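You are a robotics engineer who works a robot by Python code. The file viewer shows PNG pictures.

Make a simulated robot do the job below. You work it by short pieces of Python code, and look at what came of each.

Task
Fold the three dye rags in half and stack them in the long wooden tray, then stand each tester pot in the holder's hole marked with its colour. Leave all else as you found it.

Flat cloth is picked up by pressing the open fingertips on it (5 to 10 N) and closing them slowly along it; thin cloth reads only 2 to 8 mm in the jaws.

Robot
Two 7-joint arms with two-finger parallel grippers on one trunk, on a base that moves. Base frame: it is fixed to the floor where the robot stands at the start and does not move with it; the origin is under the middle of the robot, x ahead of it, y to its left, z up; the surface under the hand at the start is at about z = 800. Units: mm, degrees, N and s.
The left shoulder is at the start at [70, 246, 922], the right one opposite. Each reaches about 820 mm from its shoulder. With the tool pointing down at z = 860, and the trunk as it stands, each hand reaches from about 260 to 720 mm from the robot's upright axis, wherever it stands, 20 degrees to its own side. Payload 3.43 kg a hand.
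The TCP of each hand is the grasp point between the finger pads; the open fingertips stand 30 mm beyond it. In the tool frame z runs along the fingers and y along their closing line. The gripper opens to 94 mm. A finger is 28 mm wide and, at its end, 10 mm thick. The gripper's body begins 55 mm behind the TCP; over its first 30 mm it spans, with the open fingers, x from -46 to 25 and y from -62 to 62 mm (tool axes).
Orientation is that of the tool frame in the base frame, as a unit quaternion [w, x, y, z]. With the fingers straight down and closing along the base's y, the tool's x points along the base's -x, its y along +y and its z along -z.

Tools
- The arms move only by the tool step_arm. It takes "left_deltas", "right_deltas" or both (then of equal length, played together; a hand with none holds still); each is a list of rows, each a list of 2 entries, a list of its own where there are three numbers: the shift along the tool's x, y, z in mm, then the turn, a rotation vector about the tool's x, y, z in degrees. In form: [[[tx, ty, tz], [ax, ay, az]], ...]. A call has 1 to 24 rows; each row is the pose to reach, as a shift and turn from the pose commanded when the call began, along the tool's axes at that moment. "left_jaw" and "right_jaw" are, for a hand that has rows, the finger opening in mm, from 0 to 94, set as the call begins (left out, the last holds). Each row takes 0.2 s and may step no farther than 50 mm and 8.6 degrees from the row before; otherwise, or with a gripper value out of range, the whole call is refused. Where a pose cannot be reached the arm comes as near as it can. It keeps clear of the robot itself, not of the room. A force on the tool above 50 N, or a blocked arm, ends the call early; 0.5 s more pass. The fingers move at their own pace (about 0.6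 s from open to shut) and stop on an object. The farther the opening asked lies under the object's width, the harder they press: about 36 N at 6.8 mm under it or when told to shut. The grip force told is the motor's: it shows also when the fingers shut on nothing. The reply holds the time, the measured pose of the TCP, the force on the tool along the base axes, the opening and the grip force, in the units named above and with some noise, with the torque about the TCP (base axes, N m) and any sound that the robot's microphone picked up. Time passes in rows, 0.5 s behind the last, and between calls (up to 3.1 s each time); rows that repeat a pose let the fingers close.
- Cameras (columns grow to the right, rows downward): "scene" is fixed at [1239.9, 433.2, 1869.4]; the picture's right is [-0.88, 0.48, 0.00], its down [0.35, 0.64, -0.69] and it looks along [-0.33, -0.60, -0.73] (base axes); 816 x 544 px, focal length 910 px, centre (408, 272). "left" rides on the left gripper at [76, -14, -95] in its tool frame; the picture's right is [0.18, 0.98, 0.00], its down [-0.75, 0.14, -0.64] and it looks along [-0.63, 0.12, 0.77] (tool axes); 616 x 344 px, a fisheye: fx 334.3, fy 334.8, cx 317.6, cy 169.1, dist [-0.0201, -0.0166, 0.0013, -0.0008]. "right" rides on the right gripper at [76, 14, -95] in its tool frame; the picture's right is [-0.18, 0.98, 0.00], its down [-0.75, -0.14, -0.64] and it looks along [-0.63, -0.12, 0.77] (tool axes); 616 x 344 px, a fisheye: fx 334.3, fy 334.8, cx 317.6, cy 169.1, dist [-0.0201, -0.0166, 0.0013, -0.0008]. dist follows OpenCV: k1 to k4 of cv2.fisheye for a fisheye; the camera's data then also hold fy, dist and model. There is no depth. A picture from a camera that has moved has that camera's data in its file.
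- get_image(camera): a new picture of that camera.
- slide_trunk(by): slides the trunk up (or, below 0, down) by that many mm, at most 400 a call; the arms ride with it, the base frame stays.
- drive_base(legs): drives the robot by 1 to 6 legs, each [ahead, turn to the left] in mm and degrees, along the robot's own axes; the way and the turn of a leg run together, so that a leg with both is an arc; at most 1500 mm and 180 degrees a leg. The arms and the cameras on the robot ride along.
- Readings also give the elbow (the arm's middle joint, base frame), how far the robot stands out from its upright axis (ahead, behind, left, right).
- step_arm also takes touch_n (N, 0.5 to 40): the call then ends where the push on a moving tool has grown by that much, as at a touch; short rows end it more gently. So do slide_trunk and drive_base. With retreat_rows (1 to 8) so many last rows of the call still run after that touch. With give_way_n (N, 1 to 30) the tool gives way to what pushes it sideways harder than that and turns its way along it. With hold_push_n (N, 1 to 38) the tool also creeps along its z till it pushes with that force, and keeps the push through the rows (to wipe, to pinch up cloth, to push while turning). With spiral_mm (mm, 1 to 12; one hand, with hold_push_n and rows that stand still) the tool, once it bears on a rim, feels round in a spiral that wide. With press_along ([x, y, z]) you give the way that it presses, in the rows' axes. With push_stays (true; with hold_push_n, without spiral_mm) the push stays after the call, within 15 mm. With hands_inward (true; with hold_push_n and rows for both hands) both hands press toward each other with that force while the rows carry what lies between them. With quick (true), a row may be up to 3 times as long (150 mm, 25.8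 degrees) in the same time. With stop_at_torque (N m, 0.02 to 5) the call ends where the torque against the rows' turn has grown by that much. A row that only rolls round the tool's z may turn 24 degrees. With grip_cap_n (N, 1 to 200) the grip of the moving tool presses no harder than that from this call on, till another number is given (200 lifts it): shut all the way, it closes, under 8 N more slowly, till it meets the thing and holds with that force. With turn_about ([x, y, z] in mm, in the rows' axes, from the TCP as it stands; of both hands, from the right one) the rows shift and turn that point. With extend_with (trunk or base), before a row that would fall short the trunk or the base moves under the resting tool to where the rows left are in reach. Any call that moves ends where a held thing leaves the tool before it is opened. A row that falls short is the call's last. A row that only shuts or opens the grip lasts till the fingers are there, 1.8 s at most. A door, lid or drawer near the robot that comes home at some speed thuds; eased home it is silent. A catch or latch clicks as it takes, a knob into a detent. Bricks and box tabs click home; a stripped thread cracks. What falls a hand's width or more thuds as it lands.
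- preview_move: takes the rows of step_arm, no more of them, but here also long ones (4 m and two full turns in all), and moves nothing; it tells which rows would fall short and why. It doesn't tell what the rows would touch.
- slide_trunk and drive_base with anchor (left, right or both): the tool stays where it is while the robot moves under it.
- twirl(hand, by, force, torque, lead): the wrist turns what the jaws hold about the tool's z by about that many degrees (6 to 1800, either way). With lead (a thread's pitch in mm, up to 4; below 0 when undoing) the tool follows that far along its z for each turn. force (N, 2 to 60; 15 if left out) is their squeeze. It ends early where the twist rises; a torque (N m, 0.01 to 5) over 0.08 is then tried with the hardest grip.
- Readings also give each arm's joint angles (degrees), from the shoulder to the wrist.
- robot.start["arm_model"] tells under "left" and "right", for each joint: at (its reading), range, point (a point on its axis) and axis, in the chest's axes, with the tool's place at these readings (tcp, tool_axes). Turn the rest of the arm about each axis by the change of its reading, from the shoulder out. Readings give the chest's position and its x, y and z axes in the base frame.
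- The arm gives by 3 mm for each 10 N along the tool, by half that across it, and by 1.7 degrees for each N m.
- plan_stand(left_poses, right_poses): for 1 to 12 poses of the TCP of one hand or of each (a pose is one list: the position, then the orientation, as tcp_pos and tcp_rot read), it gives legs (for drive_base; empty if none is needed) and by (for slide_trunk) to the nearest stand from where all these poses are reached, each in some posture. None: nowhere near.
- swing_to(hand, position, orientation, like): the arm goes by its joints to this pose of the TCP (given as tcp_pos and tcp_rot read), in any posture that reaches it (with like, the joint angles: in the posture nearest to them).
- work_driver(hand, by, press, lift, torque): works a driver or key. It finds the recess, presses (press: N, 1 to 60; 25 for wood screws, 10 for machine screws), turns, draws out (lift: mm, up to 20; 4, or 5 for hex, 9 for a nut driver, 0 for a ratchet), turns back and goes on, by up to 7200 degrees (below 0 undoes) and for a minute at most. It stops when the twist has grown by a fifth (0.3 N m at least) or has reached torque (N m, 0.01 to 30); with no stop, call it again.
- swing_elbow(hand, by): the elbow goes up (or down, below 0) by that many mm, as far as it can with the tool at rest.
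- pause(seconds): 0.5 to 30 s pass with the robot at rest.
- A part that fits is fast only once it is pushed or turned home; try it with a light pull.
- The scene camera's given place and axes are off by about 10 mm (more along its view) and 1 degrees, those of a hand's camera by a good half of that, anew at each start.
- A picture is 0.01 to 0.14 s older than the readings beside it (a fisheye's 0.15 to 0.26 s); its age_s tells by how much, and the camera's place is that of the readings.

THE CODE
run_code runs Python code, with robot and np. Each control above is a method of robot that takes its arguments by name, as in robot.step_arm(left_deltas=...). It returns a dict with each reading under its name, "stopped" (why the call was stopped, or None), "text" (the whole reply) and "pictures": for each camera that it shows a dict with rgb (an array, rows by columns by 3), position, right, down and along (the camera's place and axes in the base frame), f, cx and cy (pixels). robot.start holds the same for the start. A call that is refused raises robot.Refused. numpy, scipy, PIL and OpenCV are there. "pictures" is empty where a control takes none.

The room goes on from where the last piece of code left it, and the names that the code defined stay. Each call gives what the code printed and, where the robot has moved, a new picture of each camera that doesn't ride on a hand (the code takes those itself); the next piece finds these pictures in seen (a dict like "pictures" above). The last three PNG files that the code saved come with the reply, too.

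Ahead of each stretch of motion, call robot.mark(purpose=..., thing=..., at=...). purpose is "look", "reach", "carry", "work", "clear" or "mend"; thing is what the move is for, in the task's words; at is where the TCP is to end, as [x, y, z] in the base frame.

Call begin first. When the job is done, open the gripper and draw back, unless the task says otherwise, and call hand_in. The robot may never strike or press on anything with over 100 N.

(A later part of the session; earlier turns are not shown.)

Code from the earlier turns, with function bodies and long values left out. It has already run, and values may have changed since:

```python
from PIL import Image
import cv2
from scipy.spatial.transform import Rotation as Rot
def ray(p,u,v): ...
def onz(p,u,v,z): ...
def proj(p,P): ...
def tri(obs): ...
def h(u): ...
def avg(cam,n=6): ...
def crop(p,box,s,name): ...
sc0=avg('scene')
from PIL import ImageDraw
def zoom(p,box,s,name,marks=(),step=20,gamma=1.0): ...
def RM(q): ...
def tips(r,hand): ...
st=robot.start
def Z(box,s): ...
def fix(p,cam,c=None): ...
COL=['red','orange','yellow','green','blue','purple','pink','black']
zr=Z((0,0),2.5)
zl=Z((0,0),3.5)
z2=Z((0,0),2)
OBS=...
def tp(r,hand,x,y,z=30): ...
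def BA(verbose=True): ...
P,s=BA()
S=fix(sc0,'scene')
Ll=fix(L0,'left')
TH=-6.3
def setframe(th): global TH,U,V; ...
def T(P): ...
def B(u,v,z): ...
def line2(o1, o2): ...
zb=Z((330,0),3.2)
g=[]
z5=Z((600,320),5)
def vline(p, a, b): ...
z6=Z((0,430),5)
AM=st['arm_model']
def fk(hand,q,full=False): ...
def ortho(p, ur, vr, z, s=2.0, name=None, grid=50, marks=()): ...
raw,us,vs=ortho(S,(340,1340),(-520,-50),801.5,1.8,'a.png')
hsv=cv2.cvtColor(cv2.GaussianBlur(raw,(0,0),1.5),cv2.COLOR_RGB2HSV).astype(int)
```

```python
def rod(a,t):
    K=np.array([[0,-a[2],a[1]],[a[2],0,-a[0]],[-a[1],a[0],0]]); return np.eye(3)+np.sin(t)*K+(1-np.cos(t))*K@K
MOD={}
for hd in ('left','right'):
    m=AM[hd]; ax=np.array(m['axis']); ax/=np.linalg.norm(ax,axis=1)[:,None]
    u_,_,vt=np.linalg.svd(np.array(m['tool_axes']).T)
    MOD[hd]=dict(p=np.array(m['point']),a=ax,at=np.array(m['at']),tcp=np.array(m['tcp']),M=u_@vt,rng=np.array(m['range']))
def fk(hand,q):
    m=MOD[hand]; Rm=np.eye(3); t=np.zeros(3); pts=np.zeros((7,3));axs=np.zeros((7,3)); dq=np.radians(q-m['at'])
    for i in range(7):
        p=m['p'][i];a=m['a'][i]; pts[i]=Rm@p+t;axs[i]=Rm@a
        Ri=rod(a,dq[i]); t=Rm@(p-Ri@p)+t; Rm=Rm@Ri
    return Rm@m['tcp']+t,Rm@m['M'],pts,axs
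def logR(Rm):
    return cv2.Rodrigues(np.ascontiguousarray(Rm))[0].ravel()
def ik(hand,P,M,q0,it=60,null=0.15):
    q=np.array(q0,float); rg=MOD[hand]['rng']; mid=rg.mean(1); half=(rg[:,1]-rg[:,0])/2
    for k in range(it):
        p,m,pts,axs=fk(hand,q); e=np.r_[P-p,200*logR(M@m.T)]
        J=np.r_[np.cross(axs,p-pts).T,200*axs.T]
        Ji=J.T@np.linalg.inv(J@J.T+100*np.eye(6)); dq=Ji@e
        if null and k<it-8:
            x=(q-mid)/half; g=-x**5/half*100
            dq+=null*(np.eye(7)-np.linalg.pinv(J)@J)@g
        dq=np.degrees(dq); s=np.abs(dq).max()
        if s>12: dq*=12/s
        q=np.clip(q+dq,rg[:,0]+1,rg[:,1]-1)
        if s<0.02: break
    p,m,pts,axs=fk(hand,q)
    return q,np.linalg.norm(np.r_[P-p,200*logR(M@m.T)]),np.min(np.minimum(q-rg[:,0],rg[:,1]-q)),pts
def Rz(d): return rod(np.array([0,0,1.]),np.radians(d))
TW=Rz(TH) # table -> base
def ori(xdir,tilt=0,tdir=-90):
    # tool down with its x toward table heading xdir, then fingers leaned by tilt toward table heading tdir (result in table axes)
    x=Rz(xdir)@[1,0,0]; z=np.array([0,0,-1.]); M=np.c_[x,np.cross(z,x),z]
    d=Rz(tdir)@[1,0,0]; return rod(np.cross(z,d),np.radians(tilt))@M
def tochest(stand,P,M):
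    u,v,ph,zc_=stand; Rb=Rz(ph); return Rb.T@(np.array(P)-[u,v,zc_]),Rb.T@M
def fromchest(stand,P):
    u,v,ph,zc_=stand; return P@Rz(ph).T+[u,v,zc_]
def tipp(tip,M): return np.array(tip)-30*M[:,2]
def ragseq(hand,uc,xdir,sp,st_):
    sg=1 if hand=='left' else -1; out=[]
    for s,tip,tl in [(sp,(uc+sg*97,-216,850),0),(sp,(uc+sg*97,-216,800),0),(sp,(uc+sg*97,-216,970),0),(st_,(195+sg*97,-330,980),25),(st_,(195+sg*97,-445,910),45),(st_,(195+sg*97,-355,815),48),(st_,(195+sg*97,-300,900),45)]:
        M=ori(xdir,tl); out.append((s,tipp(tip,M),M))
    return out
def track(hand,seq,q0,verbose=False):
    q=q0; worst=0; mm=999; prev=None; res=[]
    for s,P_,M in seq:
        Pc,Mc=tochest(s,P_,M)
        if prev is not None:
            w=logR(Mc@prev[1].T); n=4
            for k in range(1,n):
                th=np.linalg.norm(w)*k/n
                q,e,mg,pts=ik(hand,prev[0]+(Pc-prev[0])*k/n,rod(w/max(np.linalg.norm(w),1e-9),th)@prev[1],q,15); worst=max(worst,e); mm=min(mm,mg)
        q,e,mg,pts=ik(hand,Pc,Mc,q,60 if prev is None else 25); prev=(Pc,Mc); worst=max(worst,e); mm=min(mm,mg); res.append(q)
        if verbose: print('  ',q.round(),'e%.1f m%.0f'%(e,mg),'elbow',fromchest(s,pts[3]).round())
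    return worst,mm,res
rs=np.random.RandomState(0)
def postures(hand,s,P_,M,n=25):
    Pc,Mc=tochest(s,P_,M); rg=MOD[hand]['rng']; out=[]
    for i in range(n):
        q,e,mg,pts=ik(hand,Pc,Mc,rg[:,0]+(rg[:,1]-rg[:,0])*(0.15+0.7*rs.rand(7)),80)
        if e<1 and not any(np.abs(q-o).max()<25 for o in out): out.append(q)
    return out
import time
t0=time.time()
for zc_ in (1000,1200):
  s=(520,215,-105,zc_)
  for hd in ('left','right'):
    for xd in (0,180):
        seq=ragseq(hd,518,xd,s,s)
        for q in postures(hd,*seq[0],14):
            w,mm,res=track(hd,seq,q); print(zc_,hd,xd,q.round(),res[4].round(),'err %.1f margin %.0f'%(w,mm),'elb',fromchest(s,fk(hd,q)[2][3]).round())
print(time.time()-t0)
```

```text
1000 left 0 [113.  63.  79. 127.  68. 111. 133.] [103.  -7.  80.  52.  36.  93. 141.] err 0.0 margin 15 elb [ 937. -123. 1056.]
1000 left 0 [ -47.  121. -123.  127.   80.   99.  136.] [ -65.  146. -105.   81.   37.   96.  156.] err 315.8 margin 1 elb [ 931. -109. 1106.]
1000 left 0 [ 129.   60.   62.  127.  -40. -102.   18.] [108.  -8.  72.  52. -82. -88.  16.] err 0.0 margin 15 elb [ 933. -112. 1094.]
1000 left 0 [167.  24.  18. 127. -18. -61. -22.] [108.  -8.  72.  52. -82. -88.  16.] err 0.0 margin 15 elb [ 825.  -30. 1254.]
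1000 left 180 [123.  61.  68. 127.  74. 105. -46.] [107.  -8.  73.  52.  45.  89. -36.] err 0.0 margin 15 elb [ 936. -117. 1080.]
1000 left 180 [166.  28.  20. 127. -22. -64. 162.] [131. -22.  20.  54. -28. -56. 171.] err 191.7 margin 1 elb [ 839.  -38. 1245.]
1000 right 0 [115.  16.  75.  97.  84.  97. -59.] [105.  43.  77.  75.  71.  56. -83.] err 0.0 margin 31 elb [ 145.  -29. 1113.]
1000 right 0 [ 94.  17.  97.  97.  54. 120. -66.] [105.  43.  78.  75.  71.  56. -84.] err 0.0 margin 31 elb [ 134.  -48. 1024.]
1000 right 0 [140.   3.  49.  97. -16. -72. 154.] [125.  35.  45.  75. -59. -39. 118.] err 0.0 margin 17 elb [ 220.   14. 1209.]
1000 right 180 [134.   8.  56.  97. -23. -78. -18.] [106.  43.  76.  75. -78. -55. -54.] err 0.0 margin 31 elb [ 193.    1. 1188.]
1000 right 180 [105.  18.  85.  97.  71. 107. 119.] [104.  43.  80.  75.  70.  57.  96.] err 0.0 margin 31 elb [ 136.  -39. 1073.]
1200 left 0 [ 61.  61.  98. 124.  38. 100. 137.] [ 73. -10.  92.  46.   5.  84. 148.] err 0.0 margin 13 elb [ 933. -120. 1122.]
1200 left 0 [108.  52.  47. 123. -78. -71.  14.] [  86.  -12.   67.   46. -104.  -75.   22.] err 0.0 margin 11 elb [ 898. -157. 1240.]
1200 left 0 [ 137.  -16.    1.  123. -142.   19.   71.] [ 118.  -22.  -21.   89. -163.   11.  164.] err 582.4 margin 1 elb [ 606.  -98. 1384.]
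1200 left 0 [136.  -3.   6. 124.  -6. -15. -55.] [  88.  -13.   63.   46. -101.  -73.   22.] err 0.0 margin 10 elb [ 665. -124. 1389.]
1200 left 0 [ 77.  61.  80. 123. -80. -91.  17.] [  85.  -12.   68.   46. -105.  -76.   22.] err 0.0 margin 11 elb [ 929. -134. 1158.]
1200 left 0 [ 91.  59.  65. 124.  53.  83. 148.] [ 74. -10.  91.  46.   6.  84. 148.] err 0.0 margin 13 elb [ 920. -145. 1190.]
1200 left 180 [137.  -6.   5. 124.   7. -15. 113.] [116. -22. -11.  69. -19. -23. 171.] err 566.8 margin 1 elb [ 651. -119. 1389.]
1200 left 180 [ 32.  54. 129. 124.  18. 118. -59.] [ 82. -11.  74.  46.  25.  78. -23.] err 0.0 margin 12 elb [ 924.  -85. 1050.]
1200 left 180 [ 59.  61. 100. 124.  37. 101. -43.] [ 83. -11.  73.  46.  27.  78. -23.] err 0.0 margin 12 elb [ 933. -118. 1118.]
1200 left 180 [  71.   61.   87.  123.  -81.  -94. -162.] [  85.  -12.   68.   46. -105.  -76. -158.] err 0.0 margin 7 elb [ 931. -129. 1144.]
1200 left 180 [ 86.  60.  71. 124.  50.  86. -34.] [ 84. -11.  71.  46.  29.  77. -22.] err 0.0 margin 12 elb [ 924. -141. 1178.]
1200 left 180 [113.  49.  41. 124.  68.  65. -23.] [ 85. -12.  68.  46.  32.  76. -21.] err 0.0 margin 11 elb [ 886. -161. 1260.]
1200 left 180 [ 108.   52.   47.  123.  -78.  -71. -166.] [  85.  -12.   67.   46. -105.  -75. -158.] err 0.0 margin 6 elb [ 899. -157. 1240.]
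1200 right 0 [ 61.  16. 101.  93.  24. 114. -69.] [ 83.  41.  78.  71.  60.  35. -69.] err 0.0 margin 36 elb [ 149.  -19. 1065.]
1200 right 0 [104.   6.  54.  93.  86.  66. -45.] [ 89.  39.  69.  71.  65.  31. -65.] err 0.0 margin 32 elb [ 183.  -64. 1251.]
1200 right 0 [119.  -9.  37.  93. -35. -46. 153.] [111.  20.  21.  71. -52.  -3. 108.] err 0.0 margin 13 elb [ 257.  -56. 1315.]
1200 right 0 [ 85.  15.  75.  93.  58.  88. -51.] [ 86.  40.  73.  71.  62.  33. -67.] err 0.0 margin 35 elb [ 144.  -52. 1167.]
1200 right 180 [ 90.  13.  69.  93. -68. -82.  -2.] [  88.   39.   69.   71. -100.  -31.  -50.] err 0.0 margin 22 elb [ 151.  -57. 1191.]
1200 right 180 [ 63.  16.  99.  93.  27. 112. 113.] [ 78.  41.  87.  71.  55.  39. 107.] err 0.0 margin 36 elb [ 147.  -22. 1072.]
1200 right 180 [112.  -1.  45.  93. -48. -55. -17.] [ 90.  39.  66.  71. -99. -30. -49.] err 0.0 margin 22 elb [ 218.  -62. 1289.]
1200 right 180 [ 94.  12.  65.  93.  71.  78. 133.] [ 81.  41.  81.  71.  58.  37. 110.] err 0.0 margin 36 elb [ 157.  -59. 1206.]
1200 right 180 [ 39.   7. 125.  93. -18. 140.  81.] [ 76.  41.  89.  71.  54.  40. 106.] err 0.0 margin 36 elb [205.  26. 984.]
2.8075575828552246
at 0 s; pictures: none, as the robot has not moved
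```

```python
from scipy.interpolate import PchipInterpolator
LAST=dict(st)
def upd(r):
    global LAST
    for k,v in r.items():
        if k!='pictures': LAST[k]=v
    return r
def pose(hand): # table axes
    return TW.T@np.array(LAST[hand+'_tcp_pos']),TW.T@RM(LAST[hand+'_tcp_rot'])
def stand():
    c=TW.T@np.array(LAST['chest position']); x=TW.T@np.array(LAST['chest axes'][0]); return (c[0],c[1],np.degrees(np.arctan2(x[1],x[0])),c[2])
def show(r=None):
    r=r or LAST
    print('t',LAST['time_s'],'stopped:',r.get('stopped'),'stand',np.array(stand()))
    for hd in ('left','right'):
        p,m=pose(hd); print(' ',hd,p,'tip',p+30*m[:,2],'z',(m[:,2]).round(2).tolist(),'x',m[:,0].round(2).tolist(),'F',TW.T@np.array(LAST[hd+'_force']),'w',LAST[hd+'_gripper_width'],LAST[hd+'_gripper_force'],'q',np.round(LAST[hd+'_joint angles']).astype(int).tolist(),'elb',(TW.T@np.array(LAST[hd+'_elbow'])).round())
    known=('time_s','left_','right_','trunk travel','robot x','stands out','chest ')
    for l in r.get('text','').split('\n'):
        if l and not l.startswith(known): print('  >',l)
def mkrows(W,vmax=42,wmax=7.5,nmin=2,ease=0.25,start=None):
    # W: hand -> list of (P,M) in table axes, same length
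    f={};seg=None
    for hd,w in W.items():
        p0,m0=(start or {}).get(hd) or pose(hd)
        X=[np.zeros(6)]+[np.r_[m0.T@(np.array(p,float)-p0),np.degrees(logR(m0.T@m))] for p,m in w]
        X=np.array(X); d=np.diff(X,axis=0); c=np.maximum(np.linalg.norm(d[:,:3],axis=1)/vmax,np.linalg.norm(d[:,3:],axis=1)/wmax)
        seg=c if seg is None else np.maximum(seg,c); f[hd]=X
    s=np.r_[0,np.cumsum(np.maximum(seg,1e-3))]
    sp={hd:PchipInterpolator(s,X,axis=0) for hd,X in f.items()}
    ss=np.linspace(0,s[-1],400); c=np.zeros(399)
    for hd in sp:
        d=np.diff(sp[hd](ss),axis=0); c=np.maximum(c,np.maximum(np.linalg.norm(d[:,:3],axis=1)/vmax,np.linalg.norm(d[:,3:],axis=1)/wmax))
    cc=np.r_[0,np.cumsum(c+1e-9)]
    n=nmin
    while True:
        k=np.arange(n)+0.5; wt=np.minimum(1,np.minimum(k,n-k)/2.0) if ease else np.ones(n)
        if cc[-1]*wt.max()/wt.sum()<=1.0: break
        n+=1
    tt=np.interp(np.cumsum(wt)/wt.sum()*cc[-1],cc,ss)
    return {hd:[[x[:3].round(2).tolist(),x[3:].round(3).tolist()] for x in sp[hd](tt)] for hd in sp}
def go(W,jaw=None,vmax=42,wmax=7.5,nmin=2,preview=False,start=None,**kw):
    rows=mkrows(W,vmax,wmax,nmin,start=start); a={hd+'_deltas':r for hd,r in rows.items()}
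    n=len(next(iter(rows.values()))); assert n<=24,n
    if preview:
        r=robot.preview_move(**a); print(n,'rows:',r['text']); return r
    for hd,j in (jaw or {}).items(): a[hd+'_jaw']=j
    r=upd(robot.step_arm(**a,**kw)); show(r); return r
def mark(purpose,thing,p): robot.mark(purpose=purpose,thing=thing,at=[float(x) for x in (TW@np.array(p,float)).round()])
for zc_ in (1100,1170):
    A=(520,215,-108,zc_)
    for nm,uc,sp in (('blue',514,A),('white',808,(520,215,-62,zc_)),('yellow',1102,(740,195,-50,zc_))):
        for hd,q0 in (('left',[100,50,70,120,60,100,-40]),('right',[110,10,60,95,-40,-70,-15])):
            print(zc_,nm,hd)
            w,mm,res=track(hd,ragseq(hd,uc,180,sp,A),np.array(q0,float)); print('   err %.1f margin %.0f'%(w,mm),res[1].round(),res[2].round(),res[4].round(),'elb',fromchest(sp,fk(hd,res[1])[2][3]).round(),fromchest(sp,fk(hd,res[2])[2][3]).round())
```

```text
1100 blue left
   err 0.0 margin 13 [102.  64.  62. 129.  57.  88. -33.] [123.  66.  72. 129.  71. 112. -47.] [ 99.  -3.  68.  60.  39.  84. -24.] elb [ 925. -146. 1117.] [ 934. -126. 1171.]
1100 blue right
   err 0.0 margin 32 [102.   9.  65.  93. -56. -79.  -6.] [118.  12.  75.  93. -33. -97.  -4.] [ 97.  37.  72.  72. -87. -42. -54.] elb [ 159.  -43. 1147.] [ 154.  -11. 1230.]
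1100 white left
   err 0.0 margin 20 [ 98.  29.  66.  82.  75.  84. -92.] [ 116.   29.   68.   82.   82.  103. -103.] [100.  -3.  67.  60.  40.  83. -23.] elb [ 998.   90. 1123.] [ 988.  109. 1207.]
1100 white right
   err 0.0 margin 34 [109.  16.  56.  97. -53. -71.  28.] [124.  21.  66.  96. -32. -93.  31.] [ 97.  37.  73.  72. -87. -43. -54.] elb [ 415. -231. 1177.] [ 380. -211. 1245.]
1100 yellow left
   err 0.0 margin 20 [  93.   14.   68.   61.   78.   88. -112.] [ 111.   14.   68.   60.   83.  105. -122.] [100.  -3.  67.  60.  40.  83. -23.] elb [1193.  108. 1107.] [1182.  119. 1194.]
1100 yellow right
   err 0.0 margin 34 [111.  18.  52.  96. -51. -69.  35.] [125.  23.  63.  96. -31. -92.  39.] [ 97.  37.  72.  72. -87. -42. -54.] elb [ 717. -268. 1185.] [ 677. -254. 1248.]
1170 blue left
   err 0.0 margin 13 [ 92.  61.  60. 124.  52.  78. -28.] [115.  67.  68. 131.  66. 102. -41.] [ 91.  -5.  67.  56.  33.  80. -19.] elb [ 910. -158. 1161.] [ 935. -132. 1218.]
1170 blue right
   err 0.0 margin 29 [ 92.   7.  63.  88. -66. -75.  -7.] [110.  12.  73.  95. -44. -91.  -3.] [ 91.  35.  70.  68. -93. -34. -54.] elb [ 166.  -49. 1168.] [ 148.  -27. 1260.]
1170 white left
   err 0.0 margin 18 [ 89.  27.  66.  77.  73.  78. -90.] [109.  30.  67.  84.  79.  95. -97.] [ 91.  -5.  66.  56.  34.  79. -19.] elb [ 991.   80. 1154.] [ 997.  102. 1244.]
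1170 white right
   err 0.0 margin 29 [101.  13.  53.  92. -61. -65.  27.] [117.  20.  63.  98. -42. -84.  31.] [ 92.  35.  68.  68. -92. -33. -54.] elb [ 432. -235. 1206.] [ 389. -224. 1287.]
1170 yellow left
   err 0.0 margin 18 [  85.   11.   69.   54.   76.   82. -111.] [ 104.   15.   69.   63.   80.   98. -116.] [ 91.  -5.  67.  56.  34.  80. -19.] elb [1181.   99. 1134.] [1193.  117. 1229.]
1170 yellow right
   err 0.0 margin 28 [103.  15.  49.  92. -59. -62.  34.] [119.  23.  59.  98. -40. -83.  37.] [ 93.  34.  67.  68. -92. -33. -54.] elb [ 737. -268. 1215.] [ 689. -264. 1293.]
at 0 s; pictures: none, as the robot has not moved
```

```python
A=(520,215,-108,1132)
mark('reach','blue dye rag',(611,-218,1040))
r=upd(robot.slide_trunk(by=210)); show(r)
s0=stand()
def carrypose(s_from,s_to,P_,M):
    Pc,Mc=tochest(s_to,P_,M); return fromchest(s_from,Pc),Rz(s_from[2])@Mc
Wc={'left':[carrypose(s0,A,(611,-218,1040),ori(180))],'right':[carrypose(s0,A,(417,-216,1040),ori(180))]}
print(Wc)
go(Wc,preview=True)
```

```text
t 3.2 stopped: None stand [   0.3   -0.2    6.  1132. ]
  left [ 489.4  -10.2 1224.6] tip [ 489.4  -10.3 1194.6] z [-0.0, -0.0, -1.0] x [-0.99, -0.11, 0.0] F [ 0.1 -0.2 -0.2] w 94.1 0.0 q [133, -5, 74, 51, 89, 129, -171] elb [ 263.  221. 1320.]
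  right [ 443.9 -381.2 1230.8] tip [ 443.9 -381.1 1200.8] z [-0.0, 0.0, -1.0] x [-0.99, -0.1, 0.0] F [ 0.4 -0.3 -0.3] w 94.1 0.0 q [162, -18, -52, 93, 61, -110, -14] elb [ 194. -159. 1395.]
{'left': [(array([ 358.9,  259.1, 1040. ]), array([[ 0.4, -0.9,  0. ],
       [-0.9, -0.4,  0. ],
       [ 0. ,  0. , -1. ]]))], 'right': [(array([ 436.,   81., 1040.]), array([[ 0.4, -0.9,  0. ],
       [-0.9, -0.4,  0. ],
       [ 0. ,  0. , -1. ]]))]}
17 rows: right hand would fall short: row 3, 4, 5, 6, 7, 8, 9, 10, 11, 12, 13, 14, 15, 16, 17 (row 3: the arm would meet the robot's body; short by 17.0 mm and 4.0 degrees; the last pose is in reach with the trunk moved by 50.0 mm; with extend_with the robot looks for a place from which the rows are in reach)
at 3 s; pictures: scene
```

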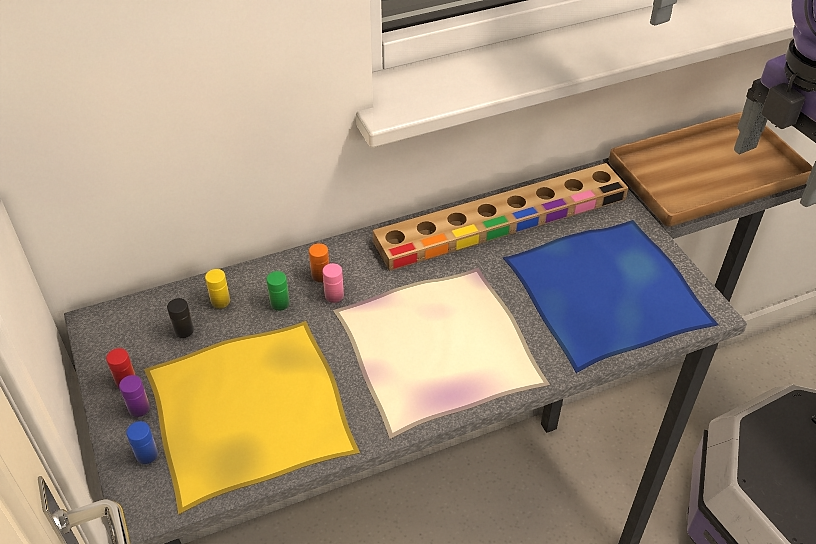

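```python
sc1=avg('scene');L1=avg('left');R1=avg('right'); st1=dict(LAST)
def curq(hd): return np.array(LAST[hd+'_joint angles'])
Pc,Mc=tochest(s0,*Wc['right'][0])
qR,e,mg,pts=ik('right',Pc,Mc,[110,10,65,95,-45,-85,-5]); print(qR,e,mg)
for t in np.linspace(0,1,9):
    p,m,pts,ax=fk('right',curq('right')*(1-t)+qR*t); print(fromchest(s0,p),(Rz(s0[2])@m)[:,2].round(2).tolist(),fromchest(s0,pts[3]),fromchest(s0,pts[5]))
go({'left':Wc['left']},preview=True)
zoom(R1,(0,0,616,344),2.5,'a.png',[(*proj(fix(R1,'right'),v)[0],) for v in P.values()])
zoom(L1,(0,0,616,344),2.5,'b.png',[(*proj(fix(L1,'left'),v)[0],) for v in P.values()])
ortho(fix(sc1,'scene'),(0,420),(-540,-260),825,3,'c.png');
```

```text
[120.   11.7  73.9  92.2 -31.3 -96.8  -4.7] 3.270462411490542e-05 34.71906110665766
[ 443.6 -381.2 1231.2] [0.0, 0.0, -1.0] [ 193.4 -159.3 1394.8] [ 443.6 -381.7 1421.2]
[ 464.3 -339.2 1151.9] [-0.27, -0.06, -0.96] [ 224.3 -169.  1384. ] [ 515.5 -328.5 1334.6]
[ 470.7 -291.3 1084.1] [-0.44, -0.17, -0.88] [ 251.9 -177.8 1370.2] [ 555.  -259.9 1251.4]
[ 468.3 -237.7 1029.5] [-0.51, -0.29, -0.81] [ 276.1 -186.1 1354.5] [ 565.  -182.3 1183.4]
[ 460.9 -177.7  989.9] [-0.48, -0.39, -0.79] [ 297.  -194.6 1337.8] [ 551.8 -103.3 1139.2]
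[ 451.2 -111.9  967.9] [-0.38, -0.43, -0.82] [ 314.7 -203.9 1320.7] [ 524.   -30.8 1123.5]
[441.7 -42.7 967. ] [-0.26, -0.37, -0.89] [ 329.6 -214.6 1303.6] [ 490.7   28.  1136.5]
[435.4  24.3 990.7] [-0.13, -0.22, -0.97] [ 342.  -227.1 1286.6] [ 459.5   66.7 1174.3]
[ 436.   81. 1040.] [0.0, 0.0, -1.0] [ 352.1 -241.7 1269.5] [ 436.   81. 1230.]
17 rows: every row is in reach
at 3 s; pictures: scene, a.png, b.png, c.png
```

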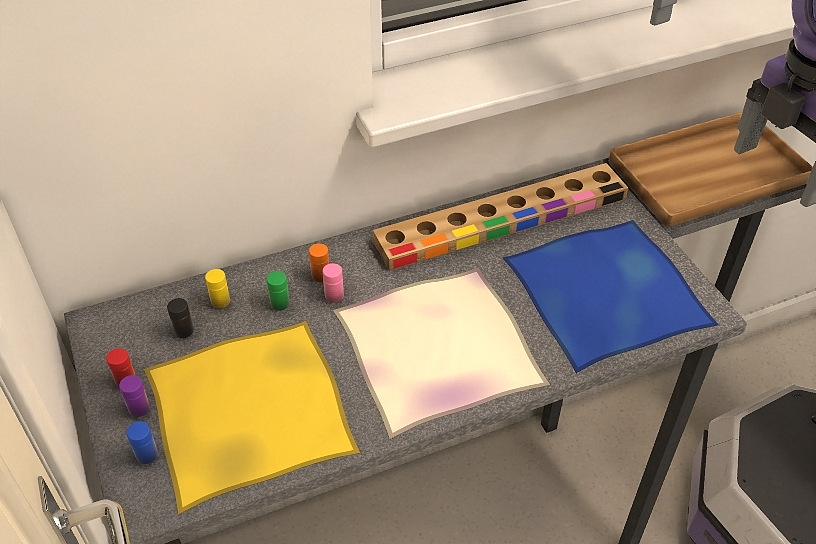

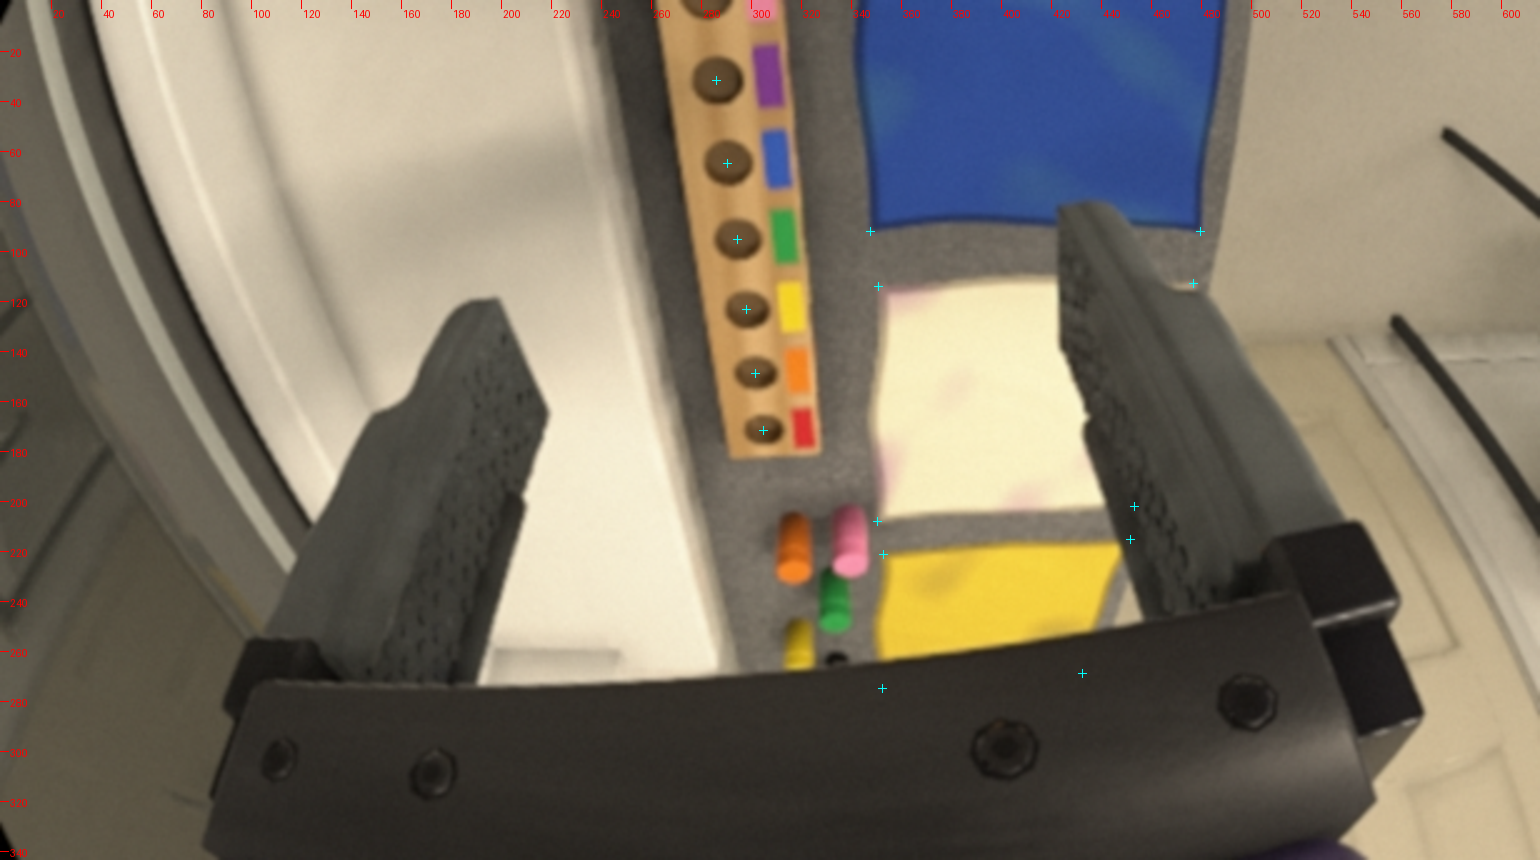

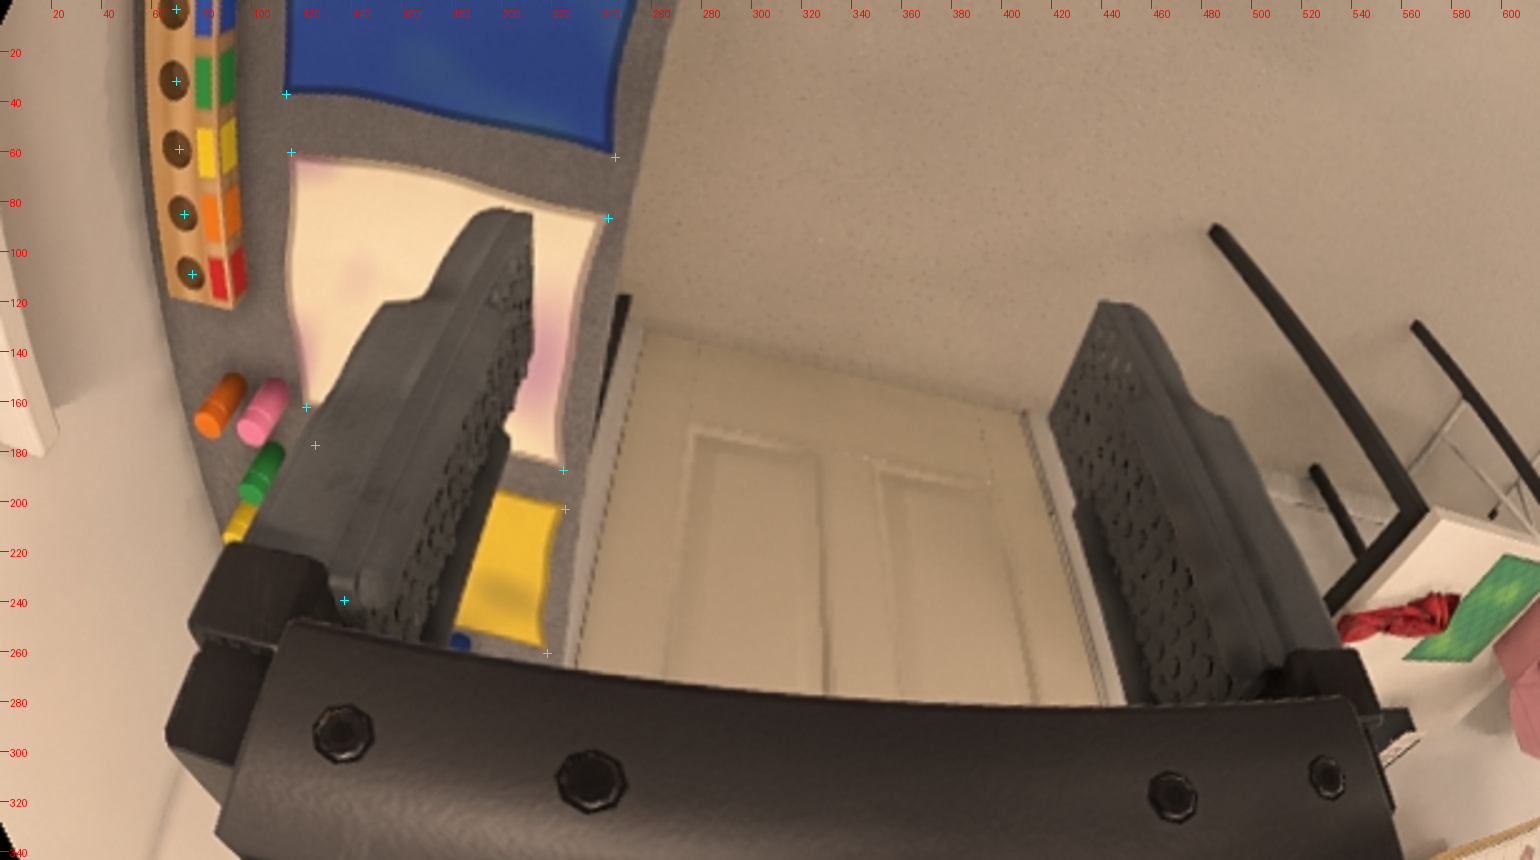

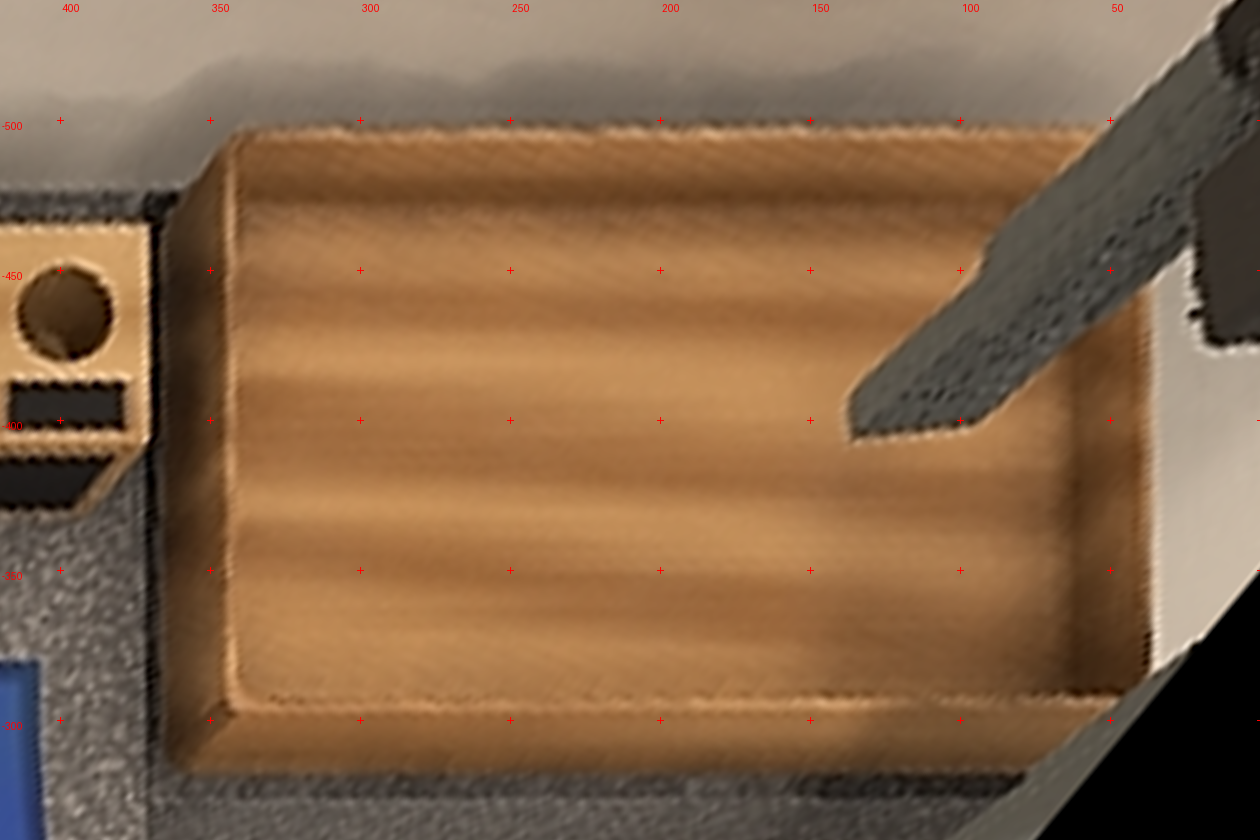

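```python
for c,xy in zip(COL,[(764,429),(756,372),(747,309),(738,239),(728,162),(717,80)]): OBS.append(('right',R1,'h_'+c,*zr(*xy),0.5))
for c,xy in zip(COL,[(191,272),(183,213),(177,148),(174,80)]): OBS.append(('left',L1,'h_'+c,*zr(*xy),0.5))
OBS+=[('right',R1,'c_b1',*zr(871,230),.7),('right',R1,'c_b4',*zr(1201,230),.7),('right',R1,'c_w2',*zr(879,287),.8),('right',R1,'c_w1',*zr(879,520),.9),('right',R1,'c_y2',*zr(884,551),.8),
('left',L1,'c_b1',*zr(286,94),.7),('left',L1,'c_b4',*zr(613,154),.7),('left',L1,'c_w2',*zr(291,153),.7),('left',L1,'c_w3',*zr(605,215),.7),('left',L1,'c_w4',*zr(561,466),.7),('left',L1,'c_y3',*zr(563,504),.7),('left',L1,'c_y4',*zr(545,649),.7)]
P,s=BA(); S=fix(sc0,'scene')
print('sill',line2((S,zb(135,470),zb(1400,140)),(fix(R1,'right'),zr(592,0),zr(735,660))), T(tri([(S,*zb(133,470)),(fix(L1,'left'),*zr(58,428))])[0]),T(tri([(S,*zb(133,435)),(fix(L1,'left'),*zr(44,456))])[0]))
def quat(M):
    q=Rot.from_matrix(TW@M).as_quat(); return [float(q[3]),float(q[0]),float(q[1]),float(q[2])]
mark('reach','blue dye rag',(611,-218,1040))
go({'left':Wc['left']},jaw={'left':50})
mark('reach','blue dye rag',(417,-216,1040))
r=upd(robot.swing_to(hand='right',position=(TW@Wc['right'][0][0]).tolist(),orientation=quat(Wc['right'][0][1]),like=qR.tolist())); show(r)
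```

```text
{'scene': [1.14, -1.92, 1.17, 0.11, 0.13, -0.06], 'left': [-2.97, -4.49, 4.74, -0.69, -0.28, 0.78], 'right': [2.65, -4.01, 3.36, -0.78, -0.24, -0.31]}
holder [741.92, -512.63, -5.86, 55.84, 827.78, 799.91, 860.0] rms 0.49195631641484394
sill [[ 300.  -455.  1007.3]
 [ 500.  -453.6 1008.3]
 [ 700.  -452.2 1009.2]] [ 816.3 -462.2 1001.1] [ 817.6 -457.3 1027.1]
t 7.1 stopped: None stand [   0.1    0.1    6.  1132.1]
  left [ 359.3  259.2 1040.7] tip [ 359.2  259.1 1010.7] z [-0.0, -0.0, -1.0] x [0.41, -0.91, 0.0] F [-0.3 -0.5  0. ] w 50.2 0.1 q [130, 64, 66, 128, 76, 110, -48] elb [ 139.  513. 1219.]
  right [ 443.7 -381.1 1231.5] tip [ 443.7 -381.1 1201.5] z [-0.0, 0.0, -1.0] x [-0.99, -0.1, 0.0] F [ 0.5 -0.5  0.1] w 94.1 0.2 q [162, -18, -52, 93, 61, -110, -14] elb [ 193. -160. 1395.]
  > left joints allow a turn about the tool's z of: [120.0, -220.0]
t 10.9 stopped: None stand [   0.2    0.1    6.  1131.5]
  left [ 359.4  259.3 1040.7] tip [ 359.3  259.3 1010.7] z [-0.0, -0.0, -1.0] x [0.41, -0.91, -0.0] F [-0.2 -0.4 -0.2] w 50.2 0.1 q [130, 64, 66, 128, 76, 110, -48] elb [ 139.  512. 1219.]
  right [ 435.8   81.1 1039.8] tip [ 435.9   81.  1009.8] z [0.0, -0.0, -1.0] x [0.41, -0.91, 0.0] F [-0.2 -0.   0.1] w 94.1 0.0 q [121, 11, 73, 92, -31, -96, -5] elb [ 350. -241. 1273.]
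at 11 s; pictures: scene
```

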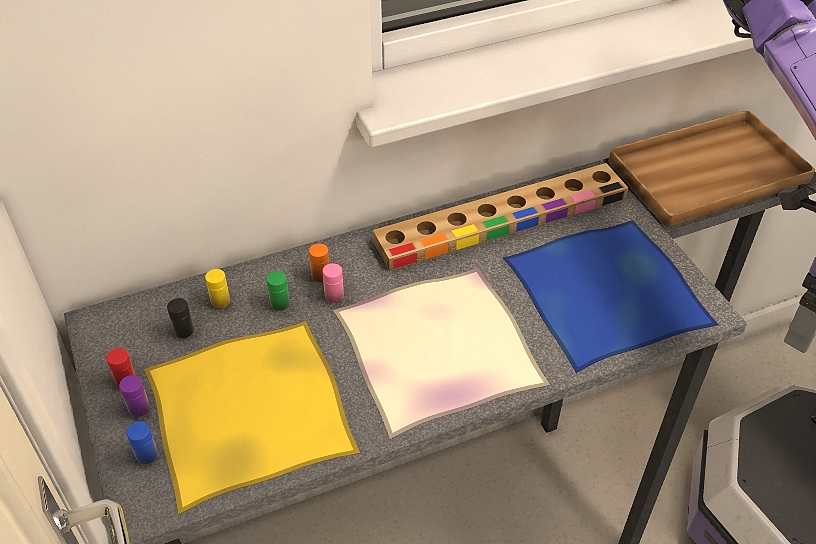

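```python
L2=avg('left',3);R2=avg('right',3);sc2=avg('scene')
def circ(u,v,r,z=0): return np.array([B(u+r*np.cos(a),v+r*np.sin(a),z) for a in np.linspace(0,2*np.pi,40)])
for p,c,n in ((L2,'left','a.png'),(R2,'right','b.png')):
    zoom(p,(0,0,616,344),2,n,[tuple(x) for x in proj(fix(p,c),np.r_[circ(520,215,300),circ(520,215,600)])])
print(LAST['stands out'])
```

```text
[510.0, 270.0, 570.0, 340.0]
at 11 s; pictures: a.png, b.png
```

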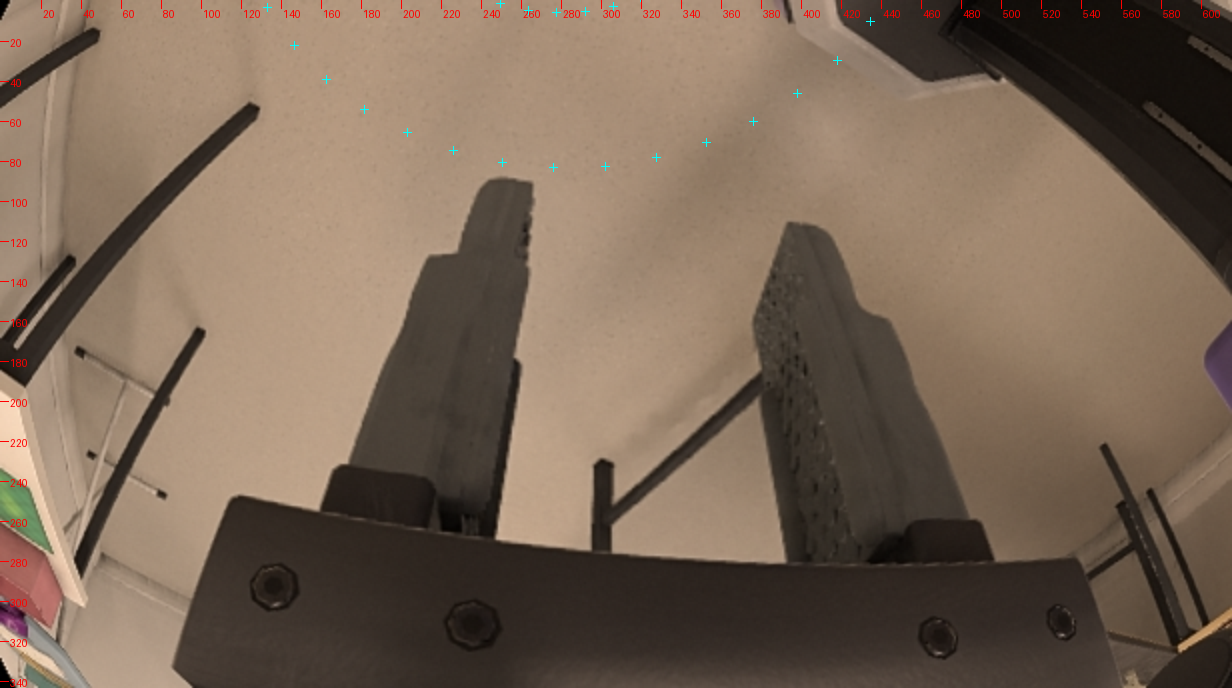

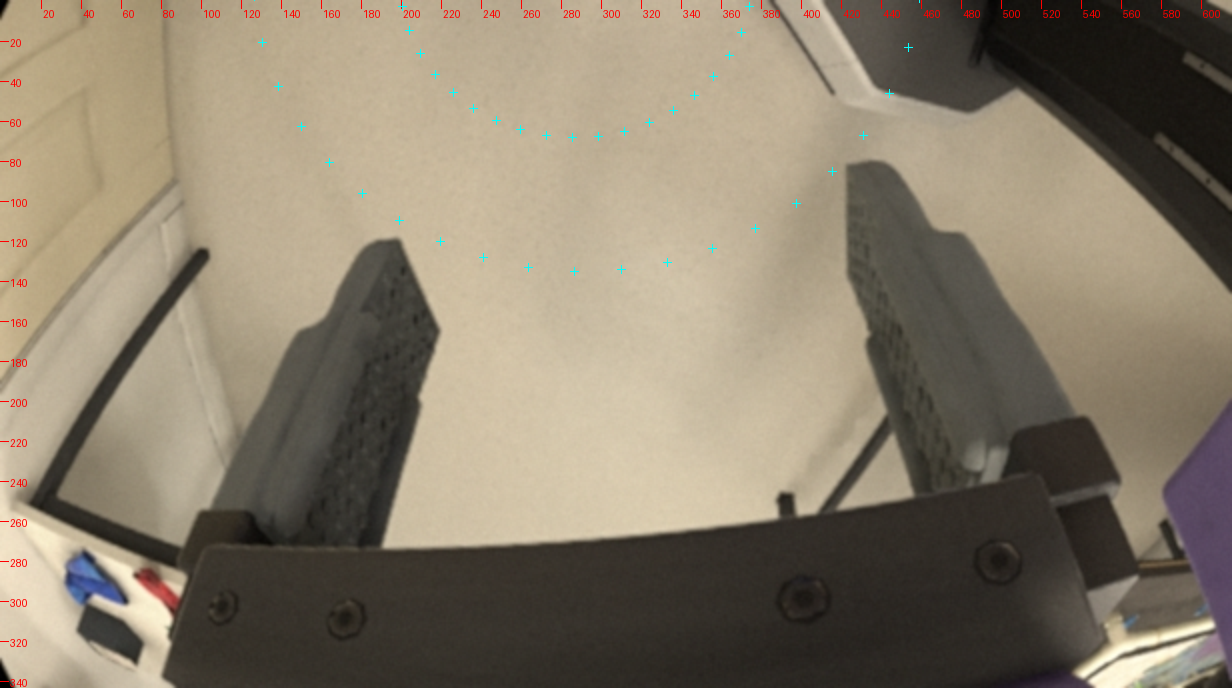

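```python
Lf=fix(L2,'left')
print([T(onz(Lf,*z2(*q),0)).round() for q in [(603,462),(1105,445),(255,107)]],[T(onz(Lf,*z2(765,380),z)).round() for z in (0,100,200)])
mark('reach','blue dye rag',(514,-217,1040))
r=upd(robot.drive_base(legs=[[0,51.5],[600,-70],[0,-95.5]])); show(r); print(LAST['robot x, y, heading'],LAST['stands out'])
L3=avg('left');R3=avg('right');sc3=avg('scene'); st3=dict(LAST)
zoom(R3,(0,0,616,344),2.5,'a.png',[(*proj(fix(R3,'right'),v)[0],) for v in P.values()])
zoom(L3,(0,0,616,344),2.5,'b.png',[(*proj(fix(L3,'left'),v)[0],) for v in P.values()])
```

```text
[array([-314., 1411.,    0.]), array([-1730.,   516.,     0.]), array([813., 915.,   0.])] [array([-474.,  937.,    0.]), array([-396.,  871.,  100.]), array([-318.,  806.,  200.])]
t 20.9 stopped: None stand [ 525.1  227.5 -109.5 1131.5]
  left [ 604.7 -207.5 1040.4] tip [ 604.7 -207.6 1010.4] z [0.0, -0.0, -1.0] x [-1.0, 0.03, -0.0] F [-0.4  0.4  0. ] w 50.2 0.0 q [130, 64, 66, 128, 75, 110, -48] elb [ 928. -119. 1219.]
  right [ 410.7 -201.1 1039.6] tip [ 410.6 -201.1 1009.6] z [-0.0, -0.0, -1.0] x [-1.0, 0.03, 0.0] F [-0.6 -0.6  0.6] w 94.1 0.1 q [121, 11, 73, 92, -31, -96, -6] elb [ 158.   16. 1274.]
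  > cut short: leg 2
[547.7, 170.7, -115.7] [510.0, 270.0, 570.0, 340.0]
at 21 s; pictures: scene, a.png, b.png
```

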